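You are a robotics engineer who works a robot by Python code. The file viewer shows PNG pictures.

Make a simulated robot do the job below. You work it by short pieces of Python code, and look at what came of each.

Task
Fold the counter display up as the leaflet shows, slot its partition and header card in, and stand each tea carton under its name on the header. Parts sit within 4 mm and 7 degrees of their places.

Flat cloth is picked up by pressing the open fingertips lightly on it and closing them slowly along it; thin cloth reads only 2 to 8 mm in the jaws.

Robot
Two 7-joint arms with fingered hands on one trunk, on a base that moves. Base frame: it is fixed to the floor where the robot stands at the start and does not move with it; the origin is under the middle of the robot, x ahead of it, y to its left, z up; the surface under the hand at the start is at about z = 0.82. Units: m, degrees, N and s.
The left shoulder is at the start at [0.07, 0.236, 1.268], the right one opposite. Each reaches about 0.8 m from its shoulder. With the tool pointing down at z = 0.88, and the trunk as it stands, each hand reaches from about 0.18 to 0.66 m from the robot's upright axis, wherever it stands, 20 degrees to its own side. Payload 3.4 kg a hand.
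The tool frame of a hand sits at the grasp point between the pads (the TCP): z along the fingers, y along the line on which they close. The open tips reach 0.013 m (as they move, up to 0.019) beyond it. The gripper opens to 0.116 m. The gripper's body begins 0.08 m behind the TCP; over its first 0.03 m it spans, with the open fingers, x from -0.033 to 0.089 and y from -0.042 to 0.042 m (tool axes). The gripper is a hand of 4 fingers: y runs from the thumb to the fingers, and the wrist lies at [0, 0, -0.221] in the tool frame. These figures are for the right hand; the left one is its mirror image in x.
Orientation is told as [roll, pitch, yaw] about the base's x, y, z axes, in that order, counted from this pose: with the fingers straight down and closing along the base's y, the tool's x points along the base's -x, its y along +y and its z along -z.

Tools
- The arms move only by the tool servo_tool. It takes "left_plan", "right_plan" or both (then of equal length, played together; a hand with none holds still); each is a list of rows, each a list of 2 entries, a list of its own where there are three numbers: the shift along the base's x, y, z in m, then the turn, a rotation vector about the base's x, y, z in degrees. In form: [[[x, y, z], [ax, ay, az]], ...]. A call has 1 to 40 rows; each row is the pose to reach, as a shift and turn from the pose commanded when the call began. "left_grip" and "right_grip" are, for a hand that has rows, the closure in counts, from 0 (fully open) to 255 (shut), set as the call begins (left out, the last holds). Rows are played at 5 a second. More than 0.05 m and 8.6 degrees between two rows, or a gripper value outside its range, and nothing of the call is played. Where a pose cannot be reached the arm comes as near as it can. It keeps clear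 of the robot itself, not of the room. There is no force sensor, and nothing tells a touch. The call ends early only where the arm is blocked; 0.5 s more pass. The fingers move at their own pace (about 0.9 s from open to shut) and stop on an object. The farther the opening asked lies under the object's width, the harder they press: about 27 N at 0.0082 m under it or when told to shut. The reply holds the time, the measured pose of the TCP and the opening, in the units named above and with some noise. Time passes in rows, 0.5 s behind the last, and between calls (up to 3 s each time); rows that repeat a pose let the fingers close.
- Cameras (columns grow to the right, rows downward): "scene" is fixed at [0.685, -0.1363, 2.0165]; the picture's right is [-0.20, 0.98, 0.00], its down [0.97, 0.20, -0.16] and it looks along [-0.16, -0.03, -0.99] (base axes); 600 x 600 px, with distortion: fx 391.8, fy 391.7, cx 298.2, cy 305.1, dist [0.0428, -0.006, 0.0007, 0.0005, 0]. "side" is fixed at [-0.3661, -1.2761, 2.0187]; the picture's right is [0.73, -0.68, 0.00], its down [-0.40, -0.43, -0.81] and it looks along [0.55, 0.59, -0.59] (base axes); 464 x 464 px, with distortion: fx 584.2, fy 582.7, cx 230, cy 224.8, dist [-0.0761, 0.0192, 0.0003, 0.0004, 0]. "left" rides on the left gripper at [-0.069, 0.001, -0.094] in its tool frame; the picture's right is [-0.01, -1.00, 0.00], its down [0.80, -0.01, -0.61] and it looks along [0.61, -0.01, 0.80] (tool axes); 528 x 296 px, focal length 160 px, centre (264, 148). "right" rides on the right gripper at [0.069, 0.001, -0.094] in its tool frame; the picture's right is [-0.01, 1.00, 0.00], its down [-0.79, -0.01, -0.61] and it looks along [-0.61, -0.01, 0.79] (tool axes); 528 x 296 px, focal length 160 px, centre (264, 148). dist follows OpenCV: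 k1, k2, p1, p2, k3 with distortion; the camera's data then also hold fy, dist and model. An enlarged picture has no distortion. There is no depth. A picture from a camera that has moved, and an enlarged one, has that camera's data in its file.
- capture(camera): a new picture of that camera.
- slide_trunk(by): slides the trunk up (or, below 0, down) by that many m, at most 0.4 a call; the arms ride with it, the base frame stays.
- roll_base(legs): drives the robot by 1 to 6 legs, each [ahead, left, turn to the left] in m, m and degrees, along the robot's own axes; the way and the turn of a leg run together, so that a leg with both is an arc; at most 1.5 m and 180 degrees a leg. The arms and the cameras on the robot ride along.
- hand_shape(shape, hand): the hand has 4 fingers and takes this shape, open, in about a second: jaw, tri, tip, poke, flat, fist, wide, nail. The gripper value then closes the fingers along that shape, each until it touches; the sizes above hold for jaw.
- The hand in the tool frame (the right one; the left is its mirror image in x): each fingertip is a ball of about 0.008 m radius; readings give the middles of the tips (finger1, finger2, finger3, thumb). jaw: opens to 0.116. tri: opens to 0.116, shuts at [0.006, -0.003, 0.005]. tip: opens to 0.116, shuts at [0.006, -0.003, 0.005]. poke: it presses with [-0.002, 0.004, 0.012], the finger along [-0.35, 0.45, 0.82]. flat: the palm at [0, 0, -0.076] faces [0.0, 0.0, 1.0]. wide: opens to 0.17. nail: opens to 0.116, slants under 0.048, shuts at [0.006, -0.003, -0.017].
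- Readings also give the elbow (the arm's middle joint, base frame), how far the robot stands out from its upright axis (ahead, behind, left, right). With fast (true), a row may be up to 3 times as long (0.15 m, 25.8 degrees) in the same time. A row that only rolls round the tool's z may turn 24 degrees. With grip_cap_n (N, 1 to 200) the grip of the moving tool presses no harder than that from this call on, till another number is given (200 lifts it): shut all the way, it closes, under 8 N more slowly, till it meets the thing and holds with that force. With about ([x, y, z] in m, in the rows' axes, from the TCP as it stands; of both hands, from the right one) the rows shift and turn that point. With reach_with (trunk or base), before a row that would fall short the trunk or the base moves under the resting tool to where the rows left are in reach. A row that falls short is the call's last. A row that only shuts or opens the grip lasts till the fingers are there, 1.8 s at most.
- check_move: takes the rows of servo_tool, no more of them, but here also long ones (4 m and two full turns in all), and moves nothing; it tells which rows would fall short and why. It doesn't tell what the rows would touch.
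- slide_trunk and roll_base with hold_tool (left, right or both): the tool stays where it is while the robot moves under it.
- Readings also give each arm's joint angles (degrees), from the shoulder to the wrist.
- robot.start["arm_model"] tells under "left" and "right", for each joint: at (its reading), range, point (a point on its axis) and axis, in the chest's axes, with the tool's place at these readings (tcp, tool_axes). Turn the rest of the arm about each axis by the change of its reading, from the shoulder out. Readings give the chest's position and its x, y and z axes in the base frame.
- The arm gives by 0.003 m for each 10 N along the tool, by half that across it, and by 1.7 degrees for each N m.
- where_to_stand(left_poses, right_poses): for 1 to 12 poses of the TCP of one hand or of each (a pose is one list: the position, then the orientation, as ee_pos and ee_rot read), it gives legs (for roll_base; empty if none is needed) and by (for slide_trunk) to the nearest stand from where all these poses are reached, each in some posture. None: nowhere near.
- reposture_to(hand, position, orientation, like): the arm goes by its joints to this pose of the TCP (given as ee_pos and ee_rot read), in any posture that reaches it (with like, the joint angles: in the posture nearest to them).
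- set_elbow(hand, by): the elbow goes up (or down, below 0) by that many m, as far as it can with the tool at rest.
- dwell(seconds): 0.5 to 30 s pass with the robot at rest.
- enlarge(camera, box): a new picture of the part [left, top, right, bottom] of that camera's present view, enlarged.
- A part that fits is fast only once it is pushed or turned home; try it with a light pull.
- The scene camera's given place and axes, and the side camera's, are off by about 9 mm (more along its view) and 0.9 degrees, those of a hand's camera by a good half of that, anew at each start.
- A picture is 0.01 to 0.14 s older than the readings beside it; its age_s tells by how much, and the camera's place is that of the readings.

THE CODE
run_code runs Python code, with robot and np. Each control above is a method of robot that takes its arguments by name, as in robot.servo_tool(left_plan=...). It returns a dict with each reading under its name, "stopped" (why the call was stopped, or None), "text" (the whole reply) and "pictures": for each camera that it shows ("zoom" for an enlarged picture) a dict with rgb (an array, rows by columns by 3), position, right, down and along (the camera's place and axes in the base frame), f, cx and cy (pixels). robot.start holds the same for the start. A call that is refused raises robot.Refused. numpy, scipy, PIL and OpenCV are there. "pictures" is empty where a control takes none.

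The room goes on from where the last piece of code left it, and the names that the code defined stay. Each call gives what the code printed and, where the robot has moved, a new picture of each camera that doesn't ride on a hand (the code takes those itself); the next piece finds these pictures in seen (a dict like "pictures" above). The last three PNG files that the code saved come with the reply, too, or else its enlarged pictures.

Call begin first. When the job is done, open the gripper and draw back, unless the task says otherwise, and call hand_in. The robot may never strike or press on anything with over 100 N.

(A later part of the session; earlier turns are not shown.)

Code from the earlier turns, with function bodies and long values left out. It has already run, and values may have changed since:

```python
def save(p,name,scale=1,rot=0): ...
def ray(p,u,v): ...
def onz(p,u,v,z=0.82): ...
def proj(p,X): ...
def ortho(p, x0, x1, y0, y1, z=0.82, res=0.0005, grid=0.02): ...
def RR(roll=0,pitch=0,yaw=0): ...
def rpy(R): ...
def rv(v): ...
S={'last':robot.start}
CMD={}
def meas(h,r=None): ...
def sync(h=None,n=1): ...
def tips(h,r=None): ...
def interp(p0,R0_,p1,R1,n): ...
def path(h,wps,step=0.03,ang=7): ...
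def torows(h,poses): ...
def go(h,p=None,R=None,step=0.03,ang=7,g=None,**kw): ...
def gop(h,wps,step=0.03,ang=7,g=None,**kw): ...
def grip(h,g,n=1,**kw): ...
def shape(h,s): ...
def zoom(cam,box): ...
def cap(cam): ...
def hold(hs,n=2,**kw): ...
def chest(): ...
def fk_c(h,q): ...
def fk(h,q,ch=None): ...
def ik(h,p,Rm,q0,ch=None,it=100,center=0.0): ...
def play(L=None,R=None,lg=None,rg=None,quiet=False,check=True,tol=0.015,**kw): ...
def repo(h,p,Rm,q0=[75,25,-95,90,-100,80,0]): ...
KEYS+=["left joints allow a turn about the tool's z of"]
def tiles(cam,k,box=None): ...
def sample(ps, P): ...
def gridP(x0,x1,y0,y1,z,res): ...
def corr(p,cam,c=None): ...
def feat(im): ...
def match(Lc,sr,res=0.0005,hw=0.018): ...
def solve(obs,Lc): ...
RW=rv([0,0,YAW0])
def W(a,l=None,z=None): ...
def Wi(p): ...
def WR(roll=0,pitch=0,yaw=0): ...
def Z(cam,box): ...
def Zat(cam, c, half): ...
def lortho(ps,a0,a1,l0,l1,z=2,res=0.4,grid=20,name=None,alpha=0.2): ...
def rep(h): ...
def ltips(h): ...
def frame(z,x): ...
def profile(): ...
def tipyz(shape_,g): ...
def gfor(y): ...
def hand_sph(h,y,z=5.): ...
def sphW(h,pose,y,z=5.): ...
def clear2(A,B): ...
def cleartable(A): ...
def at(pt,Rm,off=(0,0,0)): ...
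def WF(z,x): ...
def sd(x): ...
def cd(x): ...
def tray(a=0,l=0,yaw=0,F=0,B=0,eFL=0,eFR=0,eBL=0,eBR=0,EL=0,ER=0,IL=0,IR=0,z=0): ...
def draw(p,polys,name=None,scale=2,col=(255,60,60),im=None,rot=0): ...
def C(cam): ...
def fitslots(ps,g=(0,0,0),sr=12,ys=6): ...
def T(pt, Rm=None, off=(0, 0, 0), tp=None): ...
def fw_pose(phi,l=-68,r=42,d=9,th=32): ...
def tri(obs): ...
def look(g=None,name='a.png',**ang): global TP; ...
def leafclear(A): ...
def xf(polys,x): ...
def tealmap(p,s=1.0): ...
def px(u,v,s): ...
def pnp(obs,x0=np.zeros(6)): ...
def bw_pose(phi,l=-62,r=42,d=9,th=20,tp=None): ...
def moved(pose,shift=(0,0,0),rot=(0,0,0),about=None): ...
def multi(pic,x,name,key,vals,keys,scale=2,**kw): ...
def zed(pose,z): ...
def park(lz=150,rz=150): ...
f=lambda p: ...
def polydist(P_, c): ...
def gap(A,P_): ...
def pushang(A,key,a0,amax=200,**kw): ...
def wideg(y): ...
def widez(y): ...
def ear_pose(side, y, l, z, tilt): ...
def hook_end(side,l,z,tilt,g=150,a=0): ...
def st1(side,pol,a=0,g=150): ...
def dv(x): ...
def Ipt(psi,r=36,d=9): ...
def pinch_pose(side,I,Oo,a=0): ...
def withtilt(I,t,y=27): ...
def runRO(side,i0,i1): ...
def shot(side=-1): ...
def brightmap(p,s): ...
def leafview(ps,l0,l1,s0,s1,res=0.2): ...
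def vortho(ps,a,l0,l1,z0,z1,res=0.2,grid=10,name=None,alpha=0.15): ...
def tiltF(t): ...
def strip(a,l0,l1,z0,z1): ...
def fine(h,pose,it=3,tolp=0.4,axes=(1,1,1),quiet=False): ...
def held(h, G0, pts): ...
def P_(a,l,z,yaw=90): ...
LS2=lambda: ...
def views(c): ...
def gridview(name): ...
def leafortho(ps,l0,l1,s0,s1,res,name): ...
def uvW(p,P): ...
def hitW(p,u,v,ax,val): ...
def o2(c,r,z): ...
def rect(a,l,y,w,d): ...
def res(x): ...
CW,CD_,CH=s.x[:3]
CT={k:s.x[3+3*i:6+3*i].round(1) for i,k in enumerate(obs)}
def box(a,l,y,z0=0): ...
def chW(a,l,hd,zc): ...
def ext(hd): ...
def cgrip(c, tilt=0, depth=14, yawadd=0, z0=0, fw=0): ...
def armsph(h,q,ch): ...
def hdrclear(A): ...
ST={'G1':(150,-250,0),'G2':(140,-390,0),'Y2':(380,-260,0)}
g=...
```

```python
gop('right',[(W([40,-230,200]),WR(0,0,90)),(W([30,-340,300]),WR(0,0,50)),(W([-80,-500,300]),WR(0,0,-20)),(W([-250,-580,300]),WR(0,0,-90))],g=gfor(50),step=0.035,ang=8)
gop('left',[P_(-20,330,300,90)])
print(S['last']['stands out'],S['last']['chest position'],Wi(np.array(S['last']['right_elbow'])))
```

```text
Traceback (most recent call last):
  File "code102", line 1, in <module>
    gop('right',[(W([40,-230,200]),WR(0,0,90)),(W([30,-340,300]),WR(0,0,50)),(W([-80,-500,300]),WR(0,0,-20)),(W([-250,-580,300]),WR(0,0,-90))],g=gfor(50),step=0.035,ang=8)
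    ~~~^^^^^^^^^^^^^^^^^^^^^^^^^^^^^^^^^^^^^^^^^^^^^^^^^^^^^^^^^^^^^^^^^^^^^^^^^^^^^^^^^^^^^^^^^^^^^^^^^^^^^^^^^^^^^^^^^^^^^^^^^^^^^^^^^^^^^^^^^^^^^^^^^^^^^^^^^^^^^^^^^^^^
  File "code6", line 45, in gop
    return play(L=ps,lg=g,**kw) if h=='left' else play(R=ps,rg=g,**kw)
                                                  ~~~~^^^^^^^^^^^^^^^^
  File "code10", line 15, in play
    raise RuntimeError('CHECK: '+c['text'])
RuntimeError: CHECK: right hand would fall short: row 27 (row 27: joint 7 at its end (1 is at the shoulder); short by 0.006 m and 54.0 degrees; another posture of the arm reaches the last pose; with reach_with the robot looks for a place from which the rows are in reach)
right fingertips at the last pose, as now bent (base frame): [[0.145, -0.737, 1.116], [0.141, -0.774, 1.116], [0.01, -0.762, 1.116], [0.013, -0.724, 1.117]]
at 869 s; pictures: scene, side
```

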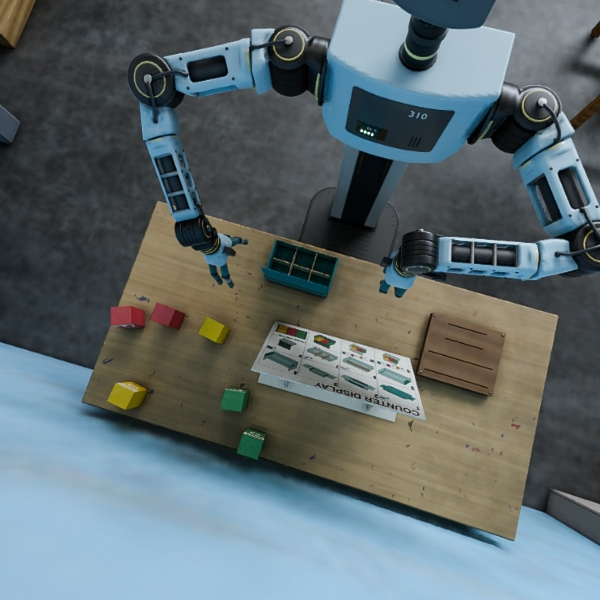

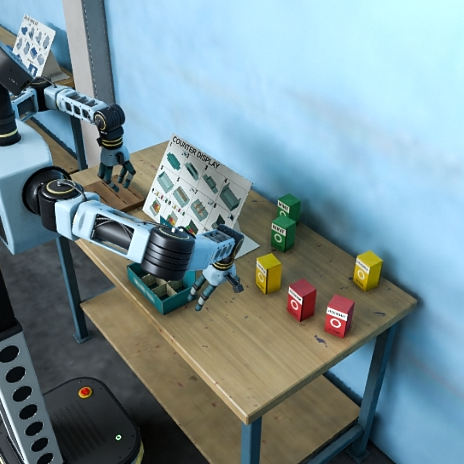

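```python
wp=[(W([40,-230,200]),WR(0,0,90)),(W([30,-340,300]),WR(0,0,50)),(W([-80,-500,300]),WR(0,0,-20)),(W([-250,-580,300]),WR(0,0,-90))]
ps=path('right',wp,0.035,8); q=np.array(S['last']['right_joint angles'])
for i,(p,Rm) in enumerate(ps):
    q,e,m=ik('right',p,Rm,q)
    if i%2==0: print(i+1,Wi(p).round(0),rpy(RW.T@Rm).round(0),q.round(0),round(e,4))
print(len(ps))
print(robot.check_move(right_plan=torows('right',ps[:20]))['text'])
```

```text
1 [  53. -200.  121.] [  0. -11.  90.] [  88.   76. -114.  106.  -87.   59.   27.] 0.0
3 [  44. -220.  174.] [ 0. -4. 90.] [  95.   80. -112.  113.  -93.   72.   33.] 0.0
5 [  38. -252.  220.] [ 0.  0. 82.] [ 100.   86. -109.  115.  -93.   82.   38.] 0.0
7 [  34. -296.  260.] [ 0.  0. 66.] [ 105.   90. -105.  112.  -90.   89.   46.] 0.0
9 [  30. -340.  300.] [ 0.  0. 50.] [ 108.   93. -101.  106.  -89.   97.   54.] 0.0
11 [   6. -376.  300.] [ 0.  0. 34.] [ 109.   99. -101.  105.  -91.   98.   62.] 0.0
13 [ -19. -411.  300.] [ 0.  0. 19.] [109. 104. -99. 103. -92. 100.  71.] 0.0
15 [ -43. -447.  300.] [0. 0. 3.] [109. 107. -98.  99. -94. 101.  79.] 0.0
17 [ -68. -482.  300.] [  0.   0. -12.] [110. 110. -97.  94. -96. 102.  87.] 0.0
19 [ -99. -509.  300.] [  0.   0. -28.] [110. 114. -95.  92. -98. 103.  96.] 0.0
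21 [-137. -527.  300.] [  0.   0. -43.] [110. 119. -93.  91. -99. 105. 105.] 0.0
23 [-174. -544.  300.] [  0.   0. -59.] [ 110.  123.  -91.   89. -101.  106.  114.] 0.0
25 [-212. -562.  300.] [  0.   0. -74.] [ 110.  126.  -89.   86. -103.  107.  123.] 0.0
27 [-250. -580.  300.] [  0.   0. -90.] [ 110.  128.  -86.   82. -105.  107.  131.] 0.0
27
every row is in reach
right fingertips at the last pose, as now bent (base frame): [[0.244, -0.638, 1.116], [0.273, -0.663, 1.116], [0.186, -0.762, 1.116], [0.157, -0.737, 1.117]]
at 869 s; pictures: scene, side
```

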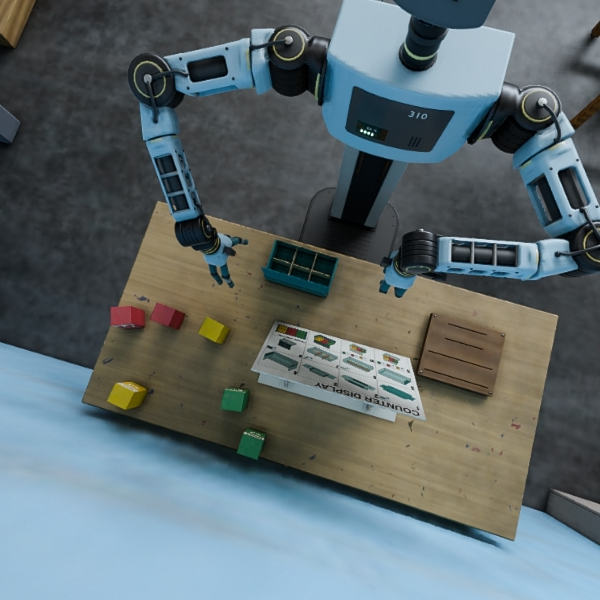

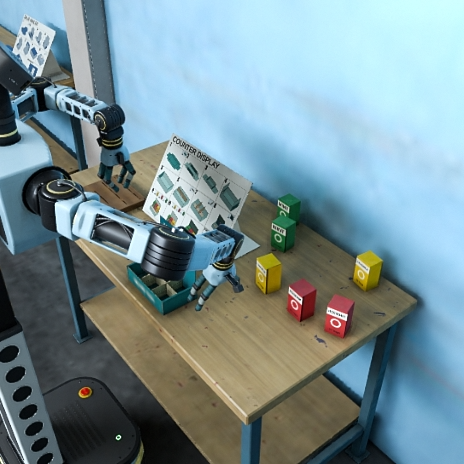

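```python
gop('right',wp[:2],g=gfor(50),step=0.035,ang=8)
gop('right',[wp[2],(W([-200,-590,300]),WR(0,0,-90))],step=0.035,ang=8)
gop('left',[P_(-20,330,300,90)])
print(S['last']['stands out'],S['last']['chest position'],Wi(np.array(S['last']['right_elbow'])))
```

```text
right W [  30.5 -342.7  299.4] rpy [-0.2  0.  49.7] err [ 0.5 -2.7 -0.6] [-0.1 -0.2 -0.3] w 0.0835 j [103  94 -96 107 -89  96  54]
right W [-202.2 -589.8  299.7] rpy [ -0.3  -0.2 -90.1] err [-2.2  0.2 -0.3] [-0.2  0.3 -0.1] w 0.0835 j [102 120 -87  77 -99 102 136]
left W [-21.4 330.  299. ] rpy [ 0.1 -0.1 89.8] err [-1.4 -0.  -1. ] [ 0.1  0.1 -0.2] w 0.0154 j [ 89  66 -82 136 -85  95  69]
[0.395, 0.263, 0.535, 0.768] [0.0385, -0.0353, 1.3089] [-394.2976 -357.4828  463.8   ]
at 879 s; pictures: scene, side
```

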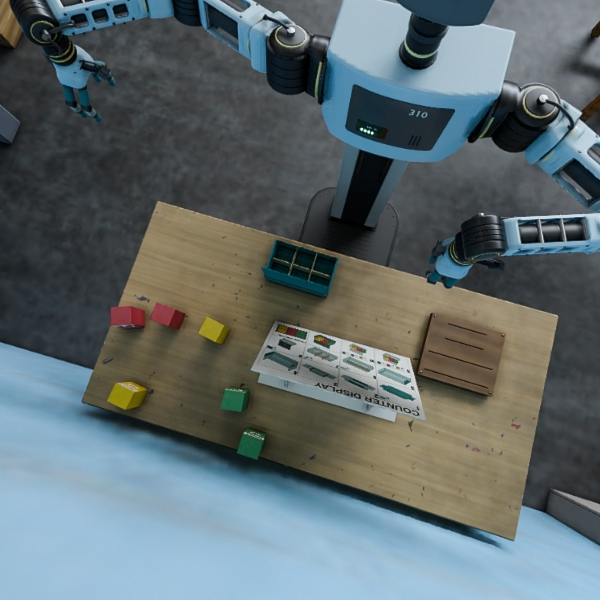

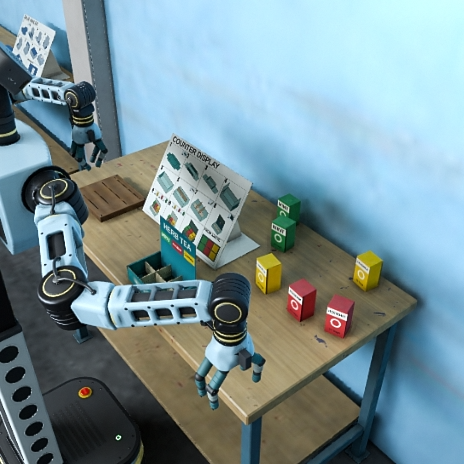

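```python
def basep():
    x,y,h=S['last']['robot x, y, heading']; b=Wi(np.array([x,y,0.])); return np.array([b[0],b[1],h+5.6])
def baseto(wps,**kw):
    cur=basep(); legs=[]
    for w in wps:
        w=np.array(w,float); d=(w[:2]-cur[:2])/1000; h=cur[2]
        if np.linalg.norm(d)>0.003: legs.append([float(d[0]*cd(h)+d[1]*sd(h)),float(-d[0]*sd(h)+d[1]*cd(h)),0.])
        if abs(w[2]-h)>0.4: legs.append([0.,0.,float(w[2]-h)]); cur=w
        else: cur=np.array([w[0],w[1],h])
    r=robot.roll_base(legs=legs,**kw); S['last']=r
    extra=[l for l in r['text'].split('\n') if l.split(':')[0] not in KEYS]
    S['last']=robot.dwell(seconds=0.5); sync()
    print('base',basep().round(1),r['stopped'],extra); rep('right')
def trunk(dz):
    r=robot.slide_trunk(by=dz); S['last']=robot.dwell(seconds=0.5); sync(); print(S['last']['chest position'],r['stopped'])
print(basep())
save(C('right'),'a.png',2)
baseto([(-400,-60,45)])
save(C('right'),'b.png',2)
```

```text
[-357.511   127.1197    0.5   ]
base [-397.8  -57.4   45.3] None []
right W [ 216.8 -450.7  298.6] rpy [ -0.1   0.1 -45. ] err [0. 0. 0.] [0. 0. 0.] w 0.0835 j [102 120 -87  76 -99 102 136]
at 883 s; pictures: scene, side, a.png, b.png
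```

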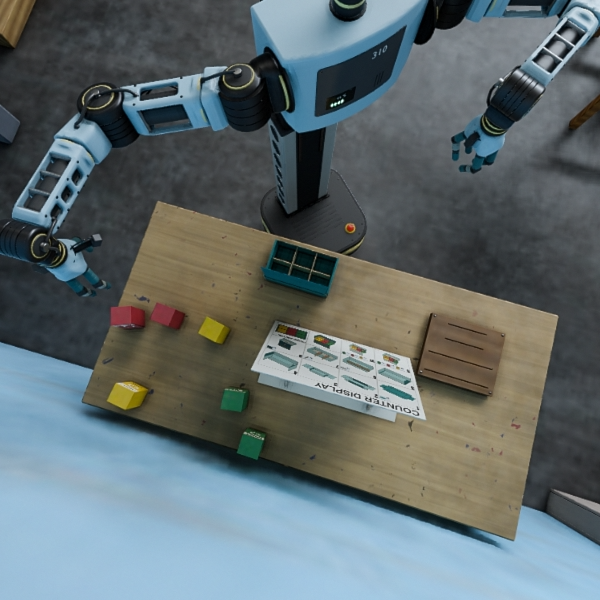

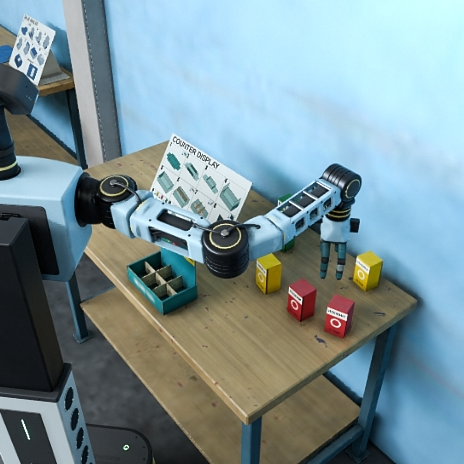

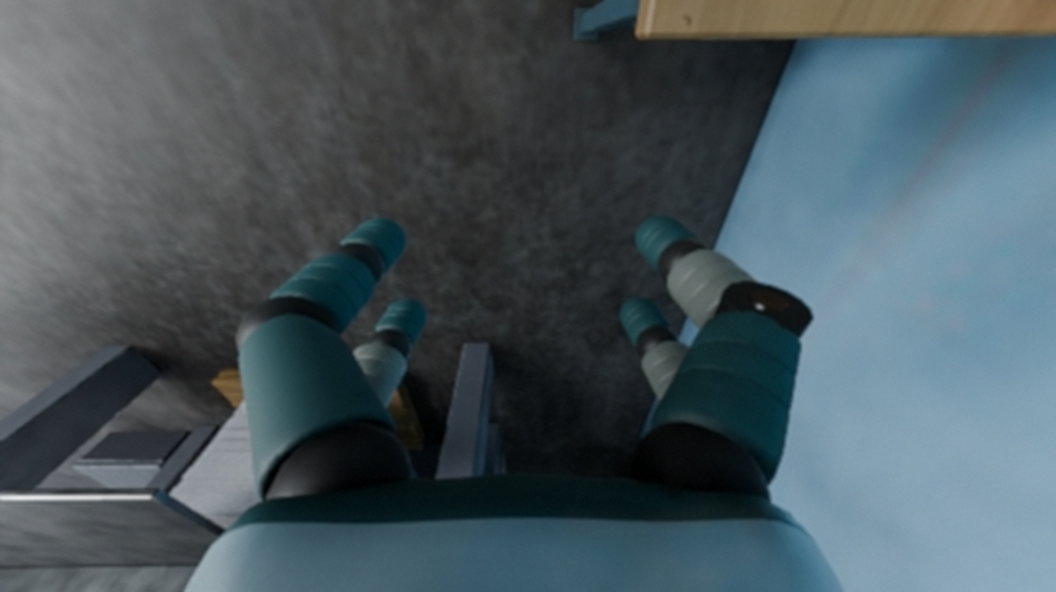

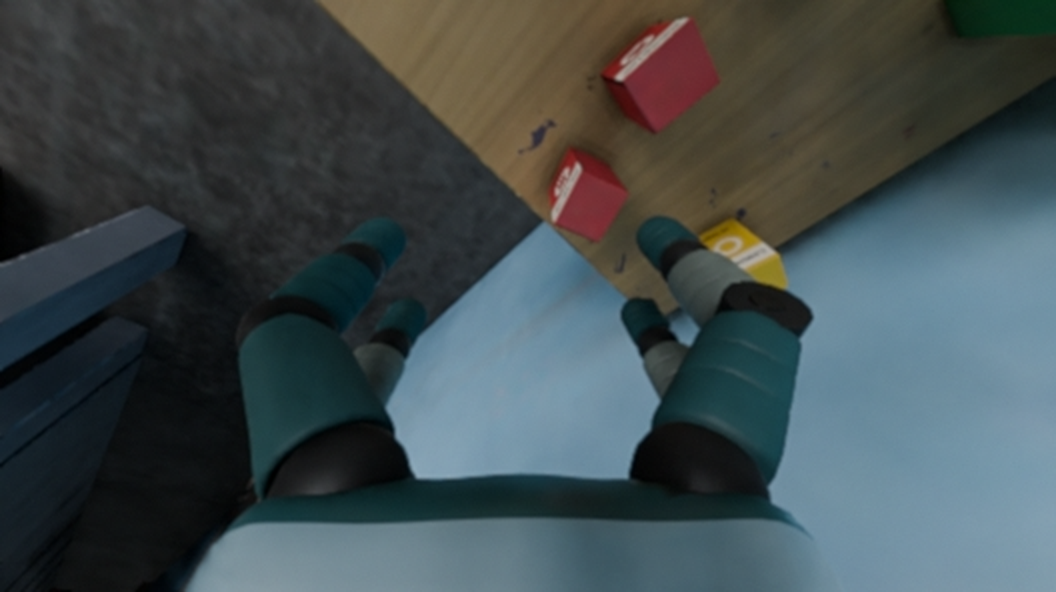

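```python
p=C('right'); print('wall',hitW(p,*px(545,222,2),2,-820),hitW(p,*px(428,326,2),2,-820))
baseto([(-400,-270,90),(-330,-250,90)])
p=Z('scene',[200,130,340,270]); save(p,'b.png',1.5); PB2=p
```

```text
wall [ 604.4 -736.9 -820. ] [  587.8 -1549.1  -820. ]
base [-333.2 -245.6   90.4] None []
right W [385.1 -88.  300.1] rpy [-0.   0.1  0.1] err [0. 0. 0.] [0. 0. 0.] w 0.0835 j [102 120 -87  76 -99 102 136]
at 889 s; pictures: scene, side, b.png
```

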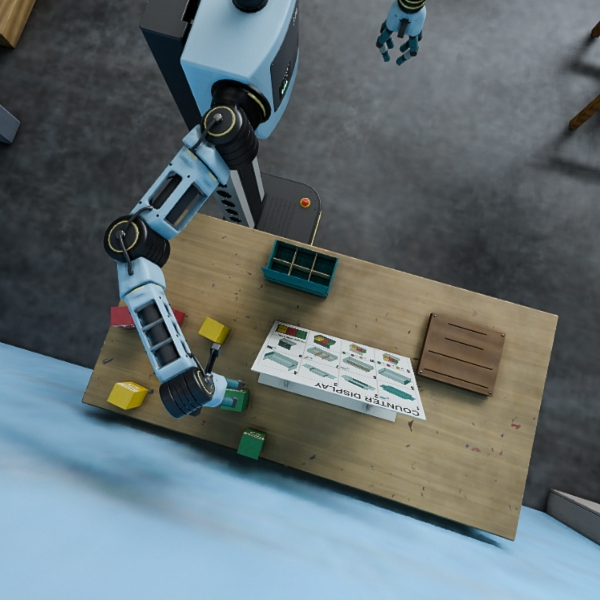

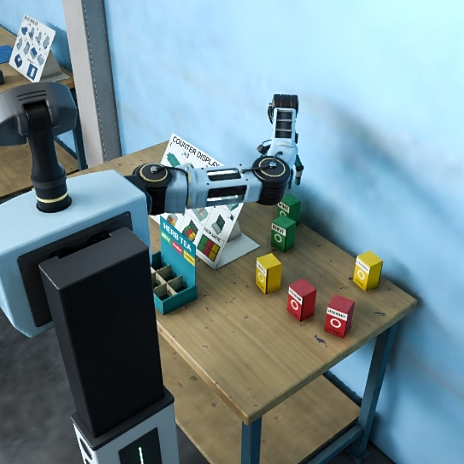

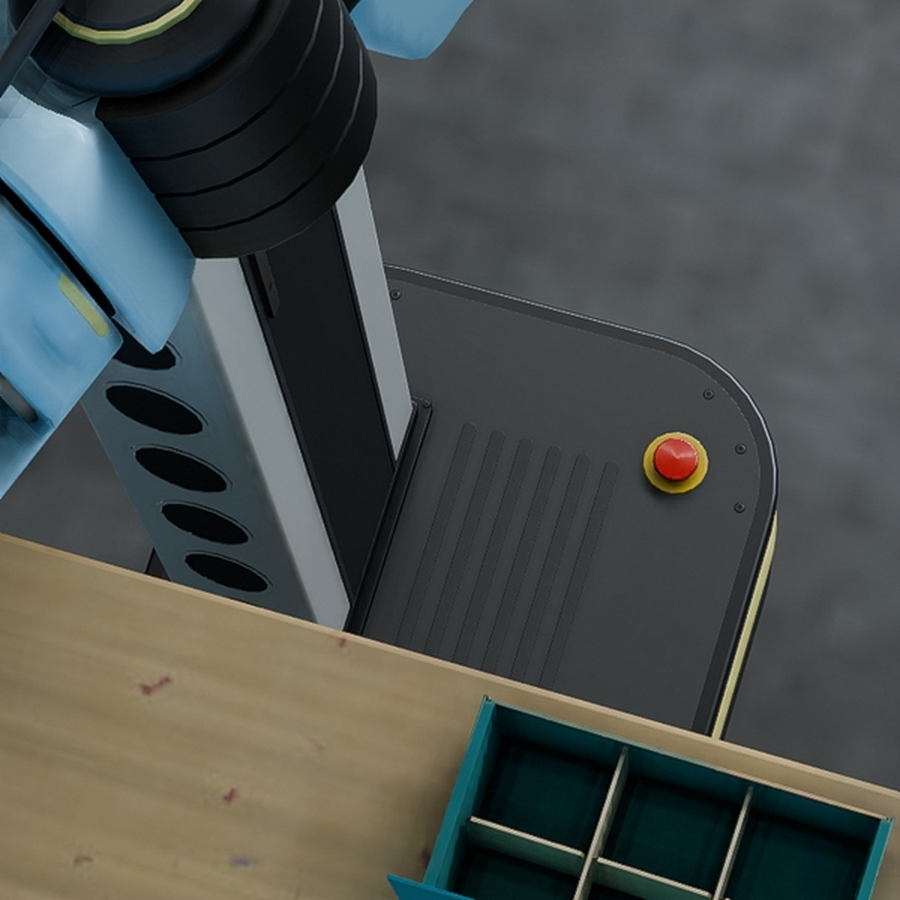

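```python
g=cgrip(CT['G1'],5,depth=16,fw=1); gU=cgrip(CT['G1'],5,depth=16,z0=70,fw=1)
for z0 in [0,70,130,190]:
    gg=cgrip(CT['G1'],5,depth=16,z0=z0,fw=1); print(z0,leafclear(sphW('right',gg,48)).round(0))
gop('right',[zed(gU,310)],g=gfor(46))
trunk(-0.06)
gop('right',[gU],step=0.02)
q=np.array(S['last']['right_joint angles']); print('arm-leaf',leafclear(armsph('right',q,chest())))
pr=C('right'); draw(pr,box(*CT['G1'])+box(*CT['G2']),'a.png',2,rot=2)
```

```text
0 51.0
70 39.0
130 54.0
190 68.0
right W [428.2 -66.1 310.9] rpy [ 0.  -4.8  8.1] err [-1.1  1.4  0.9] [-0.   0.2  0.2] w 0.0769 j [ 100  112  -85   65 -102   97  124]
[0.0311, -0.4106, 1.2469] None
right W [429.9 -66.2 156.8] rpy [-0.3 -5.2  7.7] err [ 0.6  1.3 -0.7] [-0.3 -0.2 -0.2] w 0.0765 j [ 103  114 -104   66  -98   82  126]
arm-leaf 50.6478650522013
at 893 s; pictures: scene, side, a.png
```

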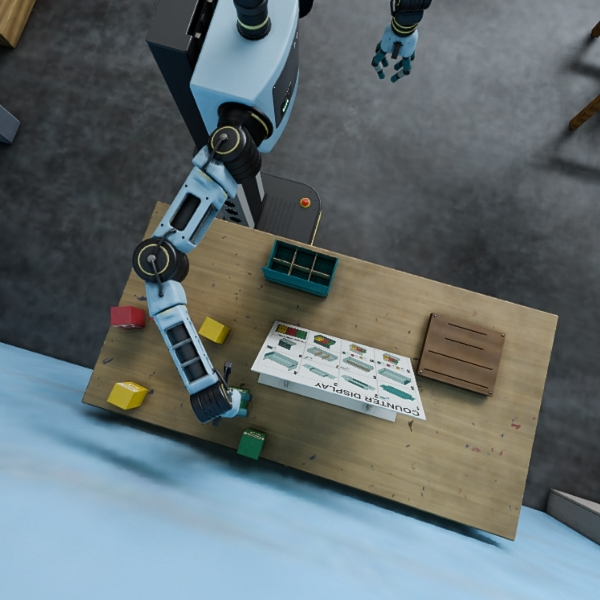

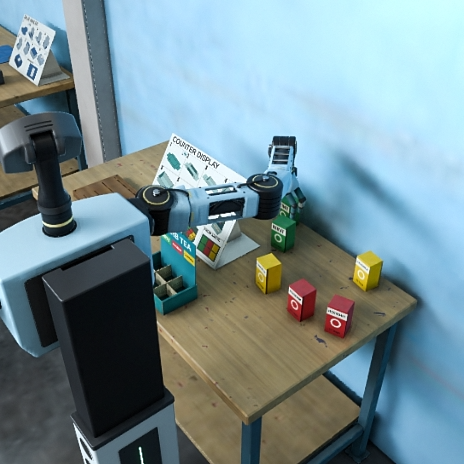

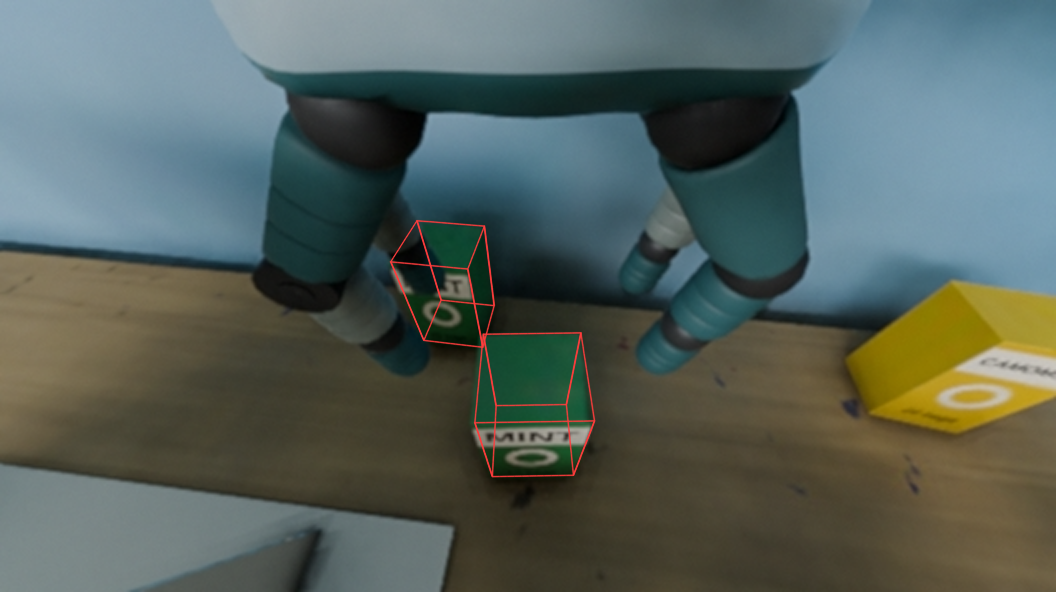

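```python
gop('right',[g],step=0.012)
fine('right',g,it=2,tolp=0.8)
pr=C('right'); draw(pr,box(*CT['G1']),'a.png',2,rot=2)
grip('right',gfor(39.5),n=2,quiet=True,grip_cap_n=12)
grip('right',255,n=5,grip_cap_n=12)
GC=meas('right'); CB=box(*CT['G1'])
pr=C('right'); draw(pr,CB,'b.png',2,rot=2)
print(S['last']['right_fingertips'])
```

```text
right W [428.5 -65.6  85.4] rpy [-0.2 -5.2  7.7] err [-0.7  1.9 -2.1] [-0.2 -0.2 -0.2] w 0.0765 j [ 108  111 -122   60  -92   70  125]
fine right [429.4 -66.4  88.6] res [0.2 1.1 1.1] [ 0.21 -0.07 -0.28]
right W [429.3 -67.   88.2] rpy [ 0.4 -5.2  7.5] err [ 0.6  1.3 -1.4] [ 0.2 -0.5 -0.4] w 0.0 j [ 108  112 -121   60  -91   70  124]
[[0.0195, 0.0039, 0.0049], [-0.0189, 0.0054, 0.0049], [-0.0192, -0.0059, 0.0052], [0.0193, -0.0044, 0.0048]]
at 901 s; pictures: scene, side, a.png, b.png
```

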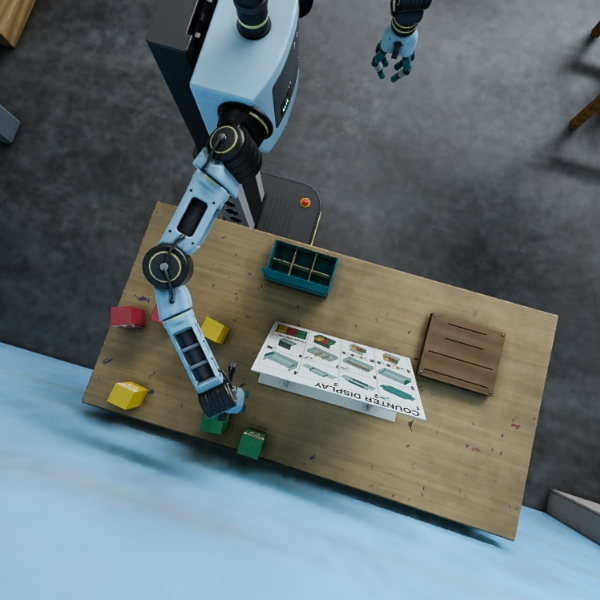

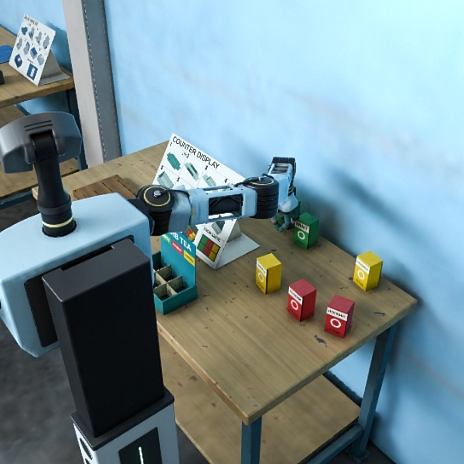

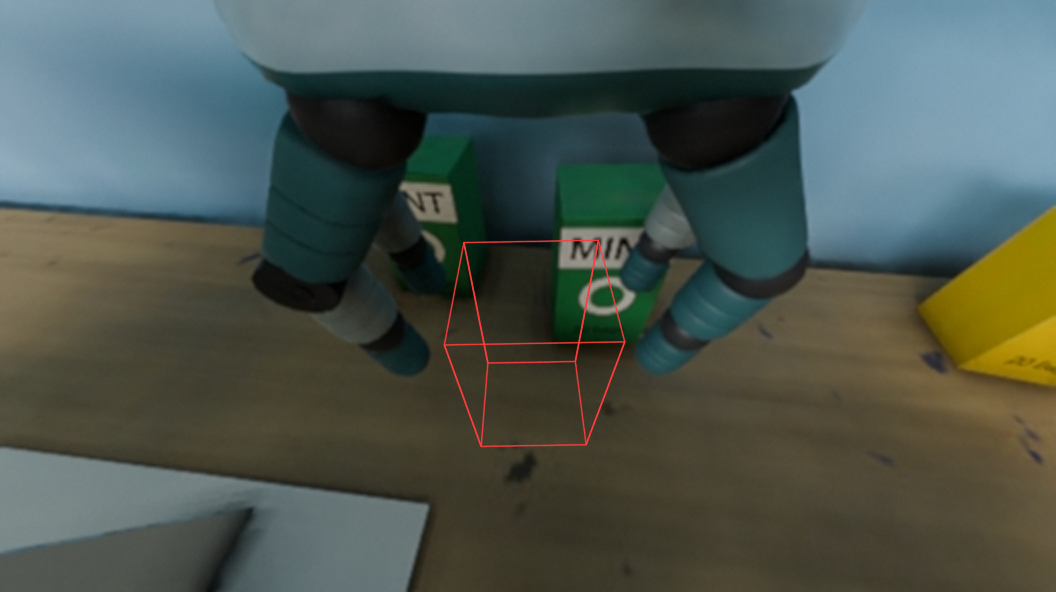

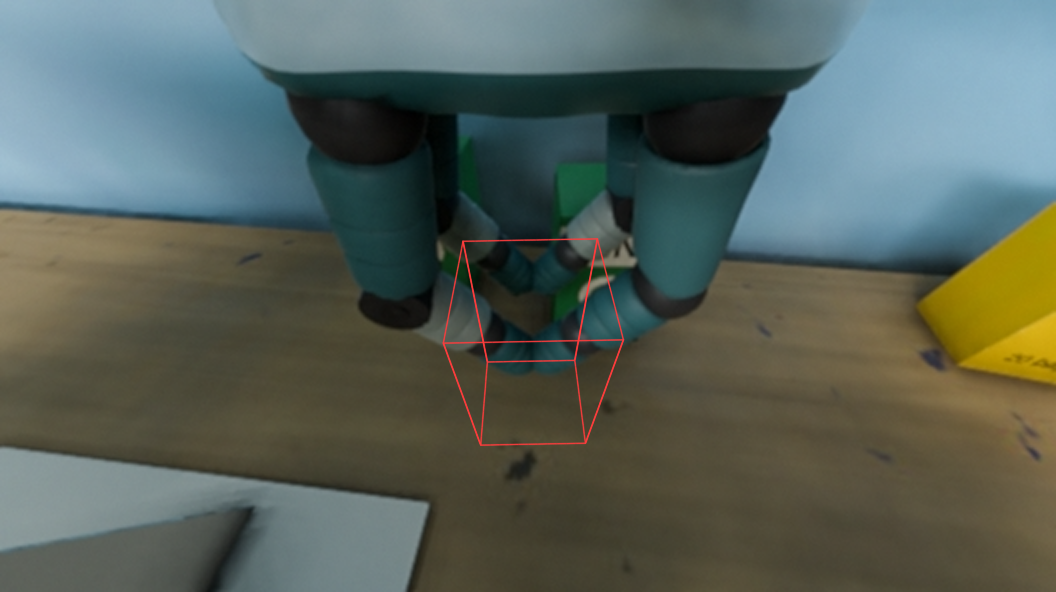

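```python
grip('right',gfor(46),n=3,quiet=True)
gop('right',[cgrip(CT['G1'],5,depth=16,z0=110,fw=1)],step=0.02)
pr=C('right'); draw(pr,box(*CT['G1'])+box(*CT['G2'])+box(*CT['Y2']),'b.png',2,rot=2)
gop('right',[(W([300,-200,260]),CMD['right'][1])],step=0.025)
ps=[corr(p,'scene') for p in tiles('scene',6,[95,290,285,470])]; PSA=ps
im=lortho(ps,190,600,-500,60,z=98.5,res=0.4,grid=20,name='a.png',alpha=0.1)
```

```text
right W [428.3 -68.3 196.6] rpy [-0.2 -5.1  7.6] err [-1.  -0.8 -0.9] [-0.2 -0.1 -0.3] w 0.0749 j [102 114 -96  67 -99  88 125]
Traceback (most recent call last):
  File "code109", line 4, in <module>
    gop('right',[(W([300,-200,260]),CMD['right'][1])],step=0.025)
    ~~~^^^^^^^^^^^^^^^^^^^^^^^^^^^^^^^^^^^^^^^^^^^^^^^^^^^^^^^^^^
  File "code6", line 45, in gop
    return play(L=ps,lg=g,**kw) if h=='left' else play(R=ps,rg=g,**kw)
                                                  ~~~~^^^^^^^^^^^^^^^^
  File "code10", line 15, in play
    raise RuntimeError('CHECK: '+c['text'])
RuntimeError: CHECK: right hand would fall short: row 8 (row 8: joint 2, 6 at its end (1 is at the shoulder); short by 0.013 m and 0.0 degrees; another posture of the arm reaches the last pose; with reach_with the robot looks for a place from which the rows are in reach)
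right fingertips at the last pose, as now bent (base frame): [[0.642, -0.379, 1.073], [0.68, -0.378, 1.077], [0.683, -0.47, 1.077], [0.645, -0.471, 1.074]]
at 905 s; pictures: scene, side, b.png
```

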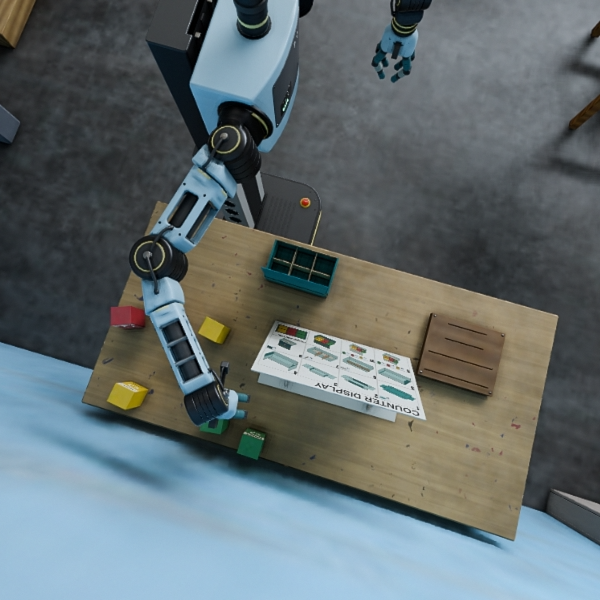

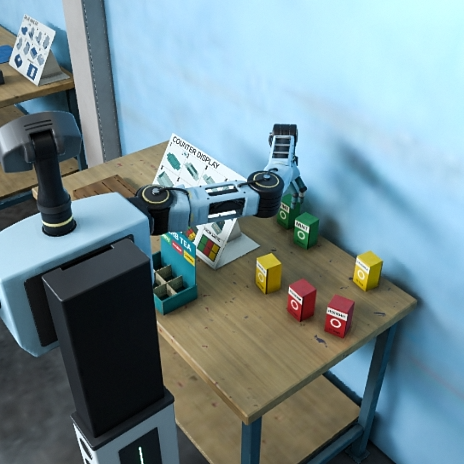

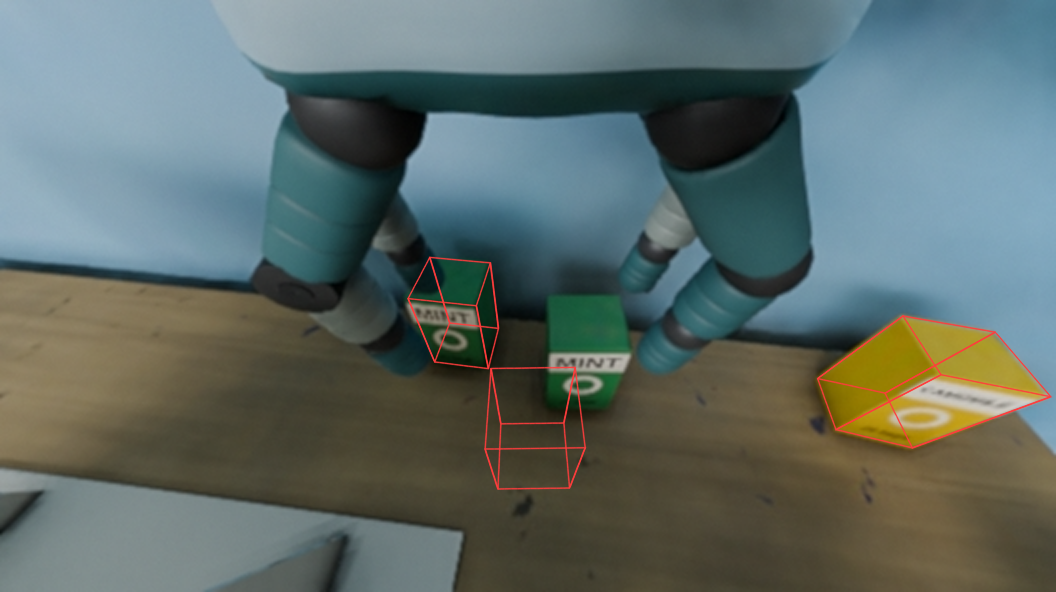

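```python
P4=[hitW(pr,527.5-px(u,v,2)[0]-0.5,295.5-px(u,v,2)[1]-0.5,2,CH) for u,v in [(548,295),(618,295),(630,350),(549,351)]]
P4=np.array(P4); print(P4,P4.mean(0))
e=P4[0]-P4[1]+P4[3]-P4[2]; yw=-np.degrees(np.arctan2(e[0],e[1])); print(yw)
CT['G1']=np.array([*P4.mean(0)[:2],7.9])
p=Zat('side',[*CT['G1'][:2],50],110); draw(p,box(*CT['G1'])+box(*CT['G2']),'a.png',2)
p=Zat('right',[*CT['G1'][:2],70],100); draw(p,box(*CT['G1']),'b.png',2,rot=2)
p=Zat('scene',[*CT['G1'][:2],70],100); draw(p,box(*CT['G1']),'c.png',1.5,rot=2)
```

```text
[[ 523.5  -68.6   98.5]
 [ 530.3 -125.1   98.5]
 [ 478.2 -130.1   98.5]
 [ 470.4  -73.7   98.5]] [500.6   -99.375  98.5  ]
7.368481368718099
at 905 s; pictures: a.png, b.png, c.png
```

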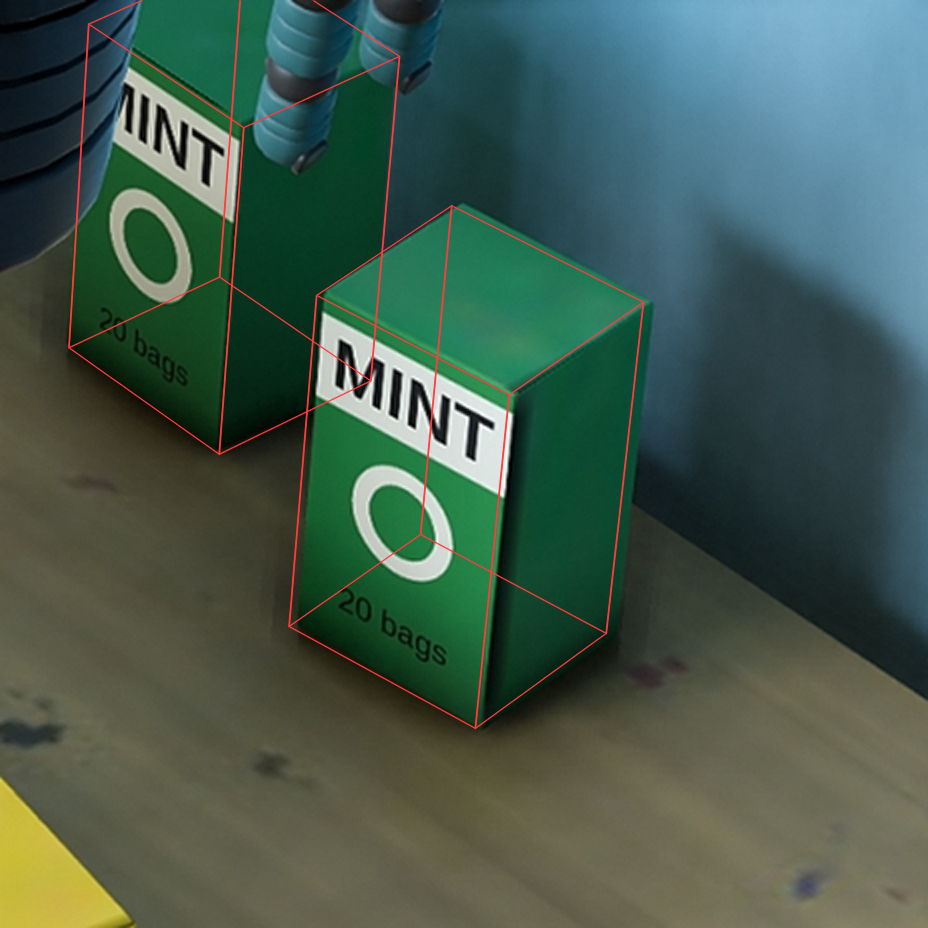

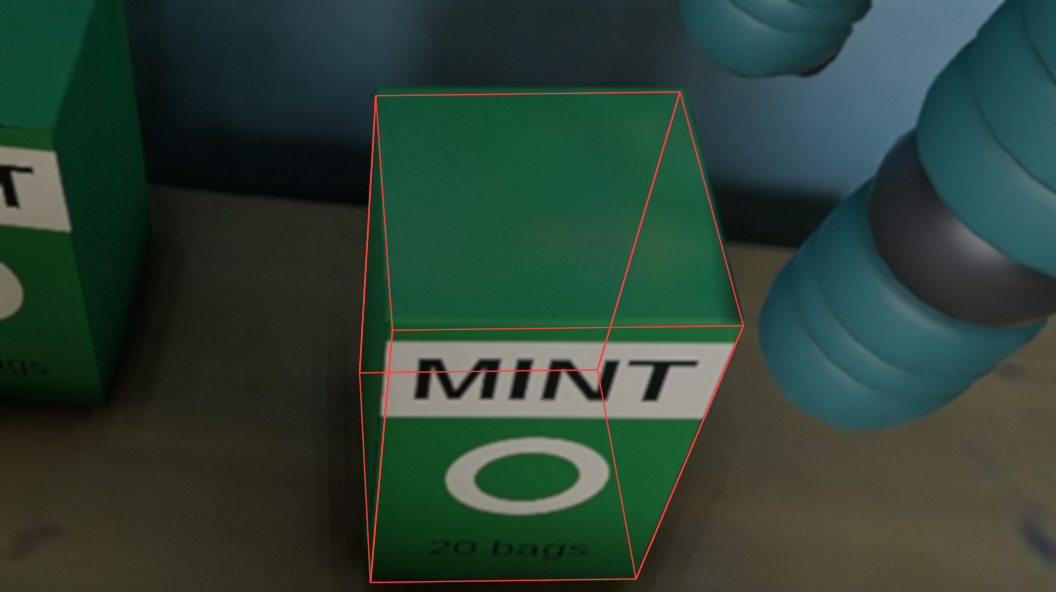

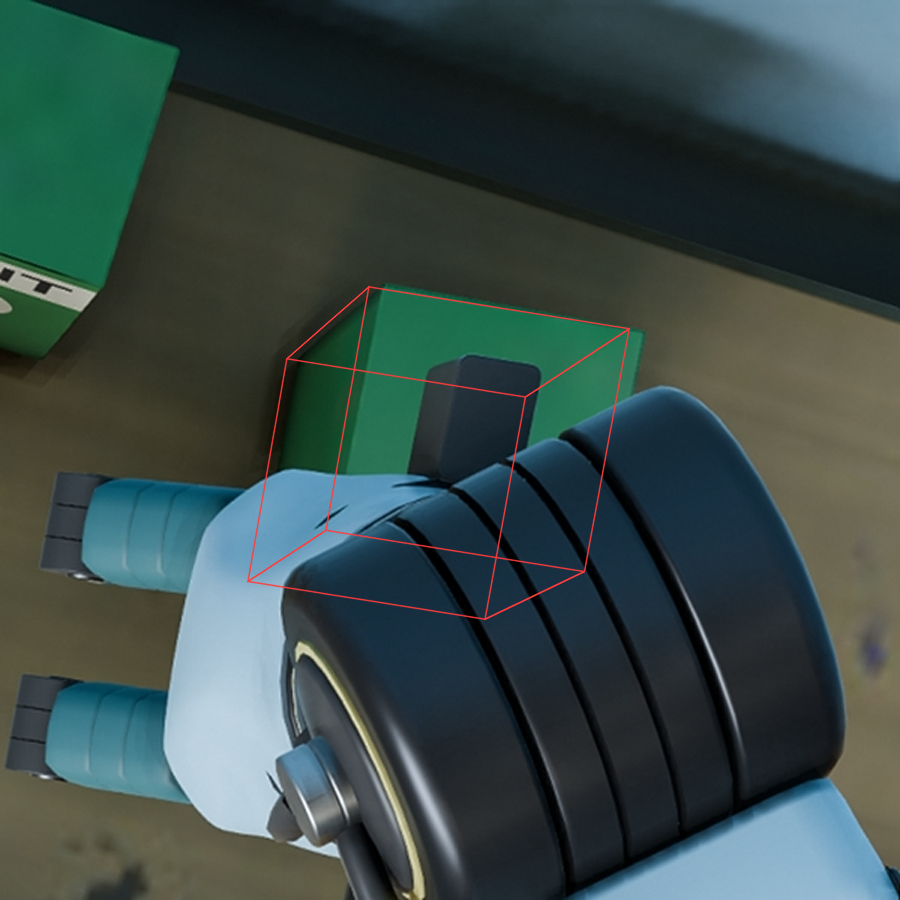

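```python
CT['G1']=np.array([501.5,-99.8,7.7])
gop('right',[moved(CMD['right'],(10,-60,0))],step=0.02)
baseto([(-333,-172,90.4),(-294,-172,90.4)])
TG=10
g=cgrip(CT['G1'],TG,depth=17,fw=1); gU=cgrip(CT['G1'],TG,depth=17,z0=45,fw=1)
gop('right',[cgrip(CT['G1'],TG,depth=17,z0=100,fw=1),gU],step=0.02)
q=np.array(S['last']['right_joint angles']); print('arm-leaf',leafclear(armsph('right',q,chest())),leafclear(sphW('right',g,46)))
pr=C('right'); draw(pr,box(*CT['G1'])+box(*CT['G2']),'a.png',2,rot=2)
```

```text
right W [ 437.7 -127.1  197.8] rpy [-0.1 -5.2  7.8] err [-1.6  0.4  0.3] [-0.1 -0.2 -0.1] w 0.0749 j [100 121 -93  66 -99  88 119]
base [-291.4 -180.    90.9] None []
right W [476.6 -53.3 197.4] rpy [-0.2 -5.2  7.8] err [0. 0. 0.] [0. 0. 0.] w 0.0749 j [100 121 -93  66 -99  88 118]
right W [500.2 -99.5 131.6] rpy [ 0.1 -9.9  7.7] err [0.5 0.6 0.1] [0.1 0.1 0. ] w 0.0749 j [ 103  126 -104   63  -99   75  112]
arm-leaf 103.70970689118238 108.81730673422689
at 911 s; pictures: scene, side, a.png
```

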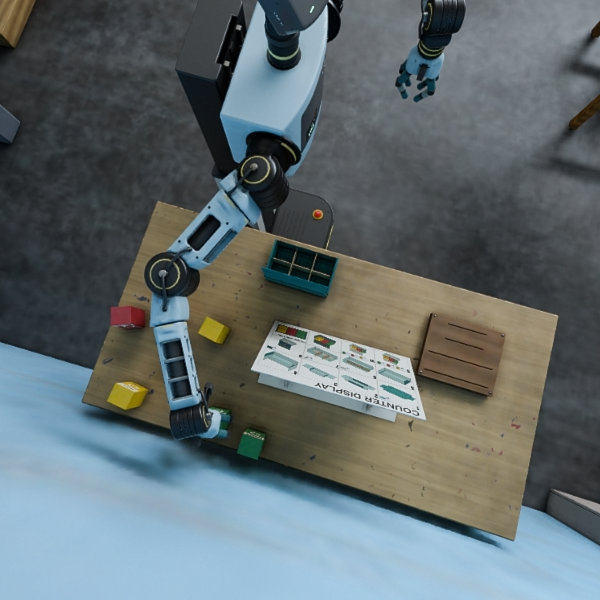

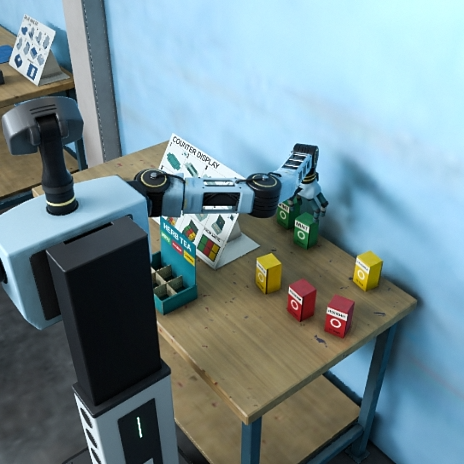

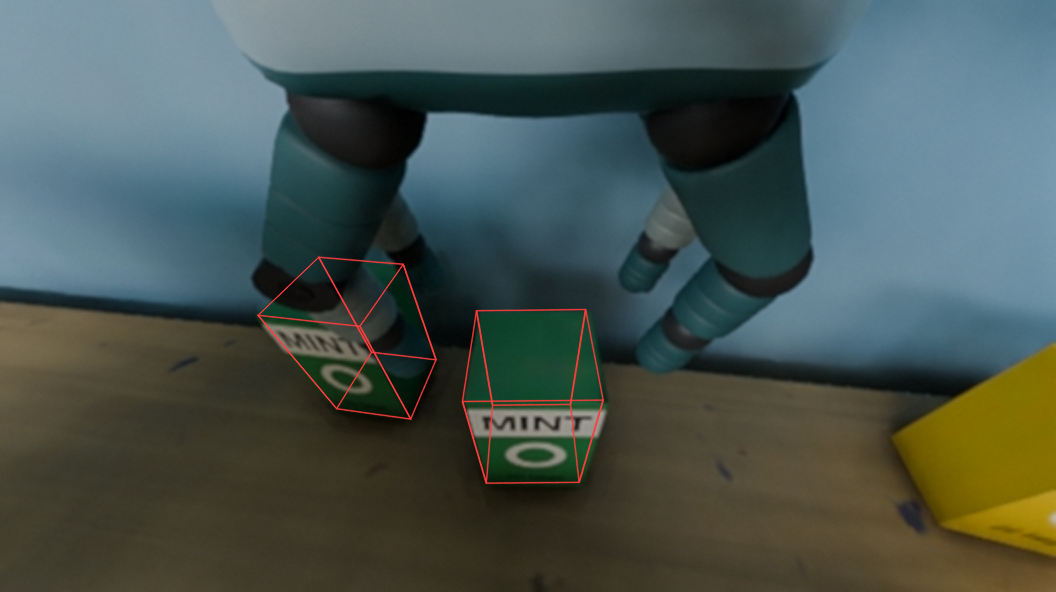

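```python
CT['G1']=np.array([501.0,-101.6,7.7])
g=cgrip(CT['G1'],TG,depth=17,fw=0.5)
gop('right',[cgrip(CT['G1'],TG,depth=17,z0=35,fw=0.5),g],step=0.009)
pr=C('right'); draw(pr,box(*CT['G1']),'a.png',2,rot=2)
```

```text
right W [ 500.2 -100.8   85.5] rpy [ 0.2 -9.9  7.7] err [ 0.6  1.  -1. ] [0.2 0.1 0. ] w 0.0749 j [ 108  124 -113   59  -98   68  111]
at 912 s; pictures: scene, side, a.png
```

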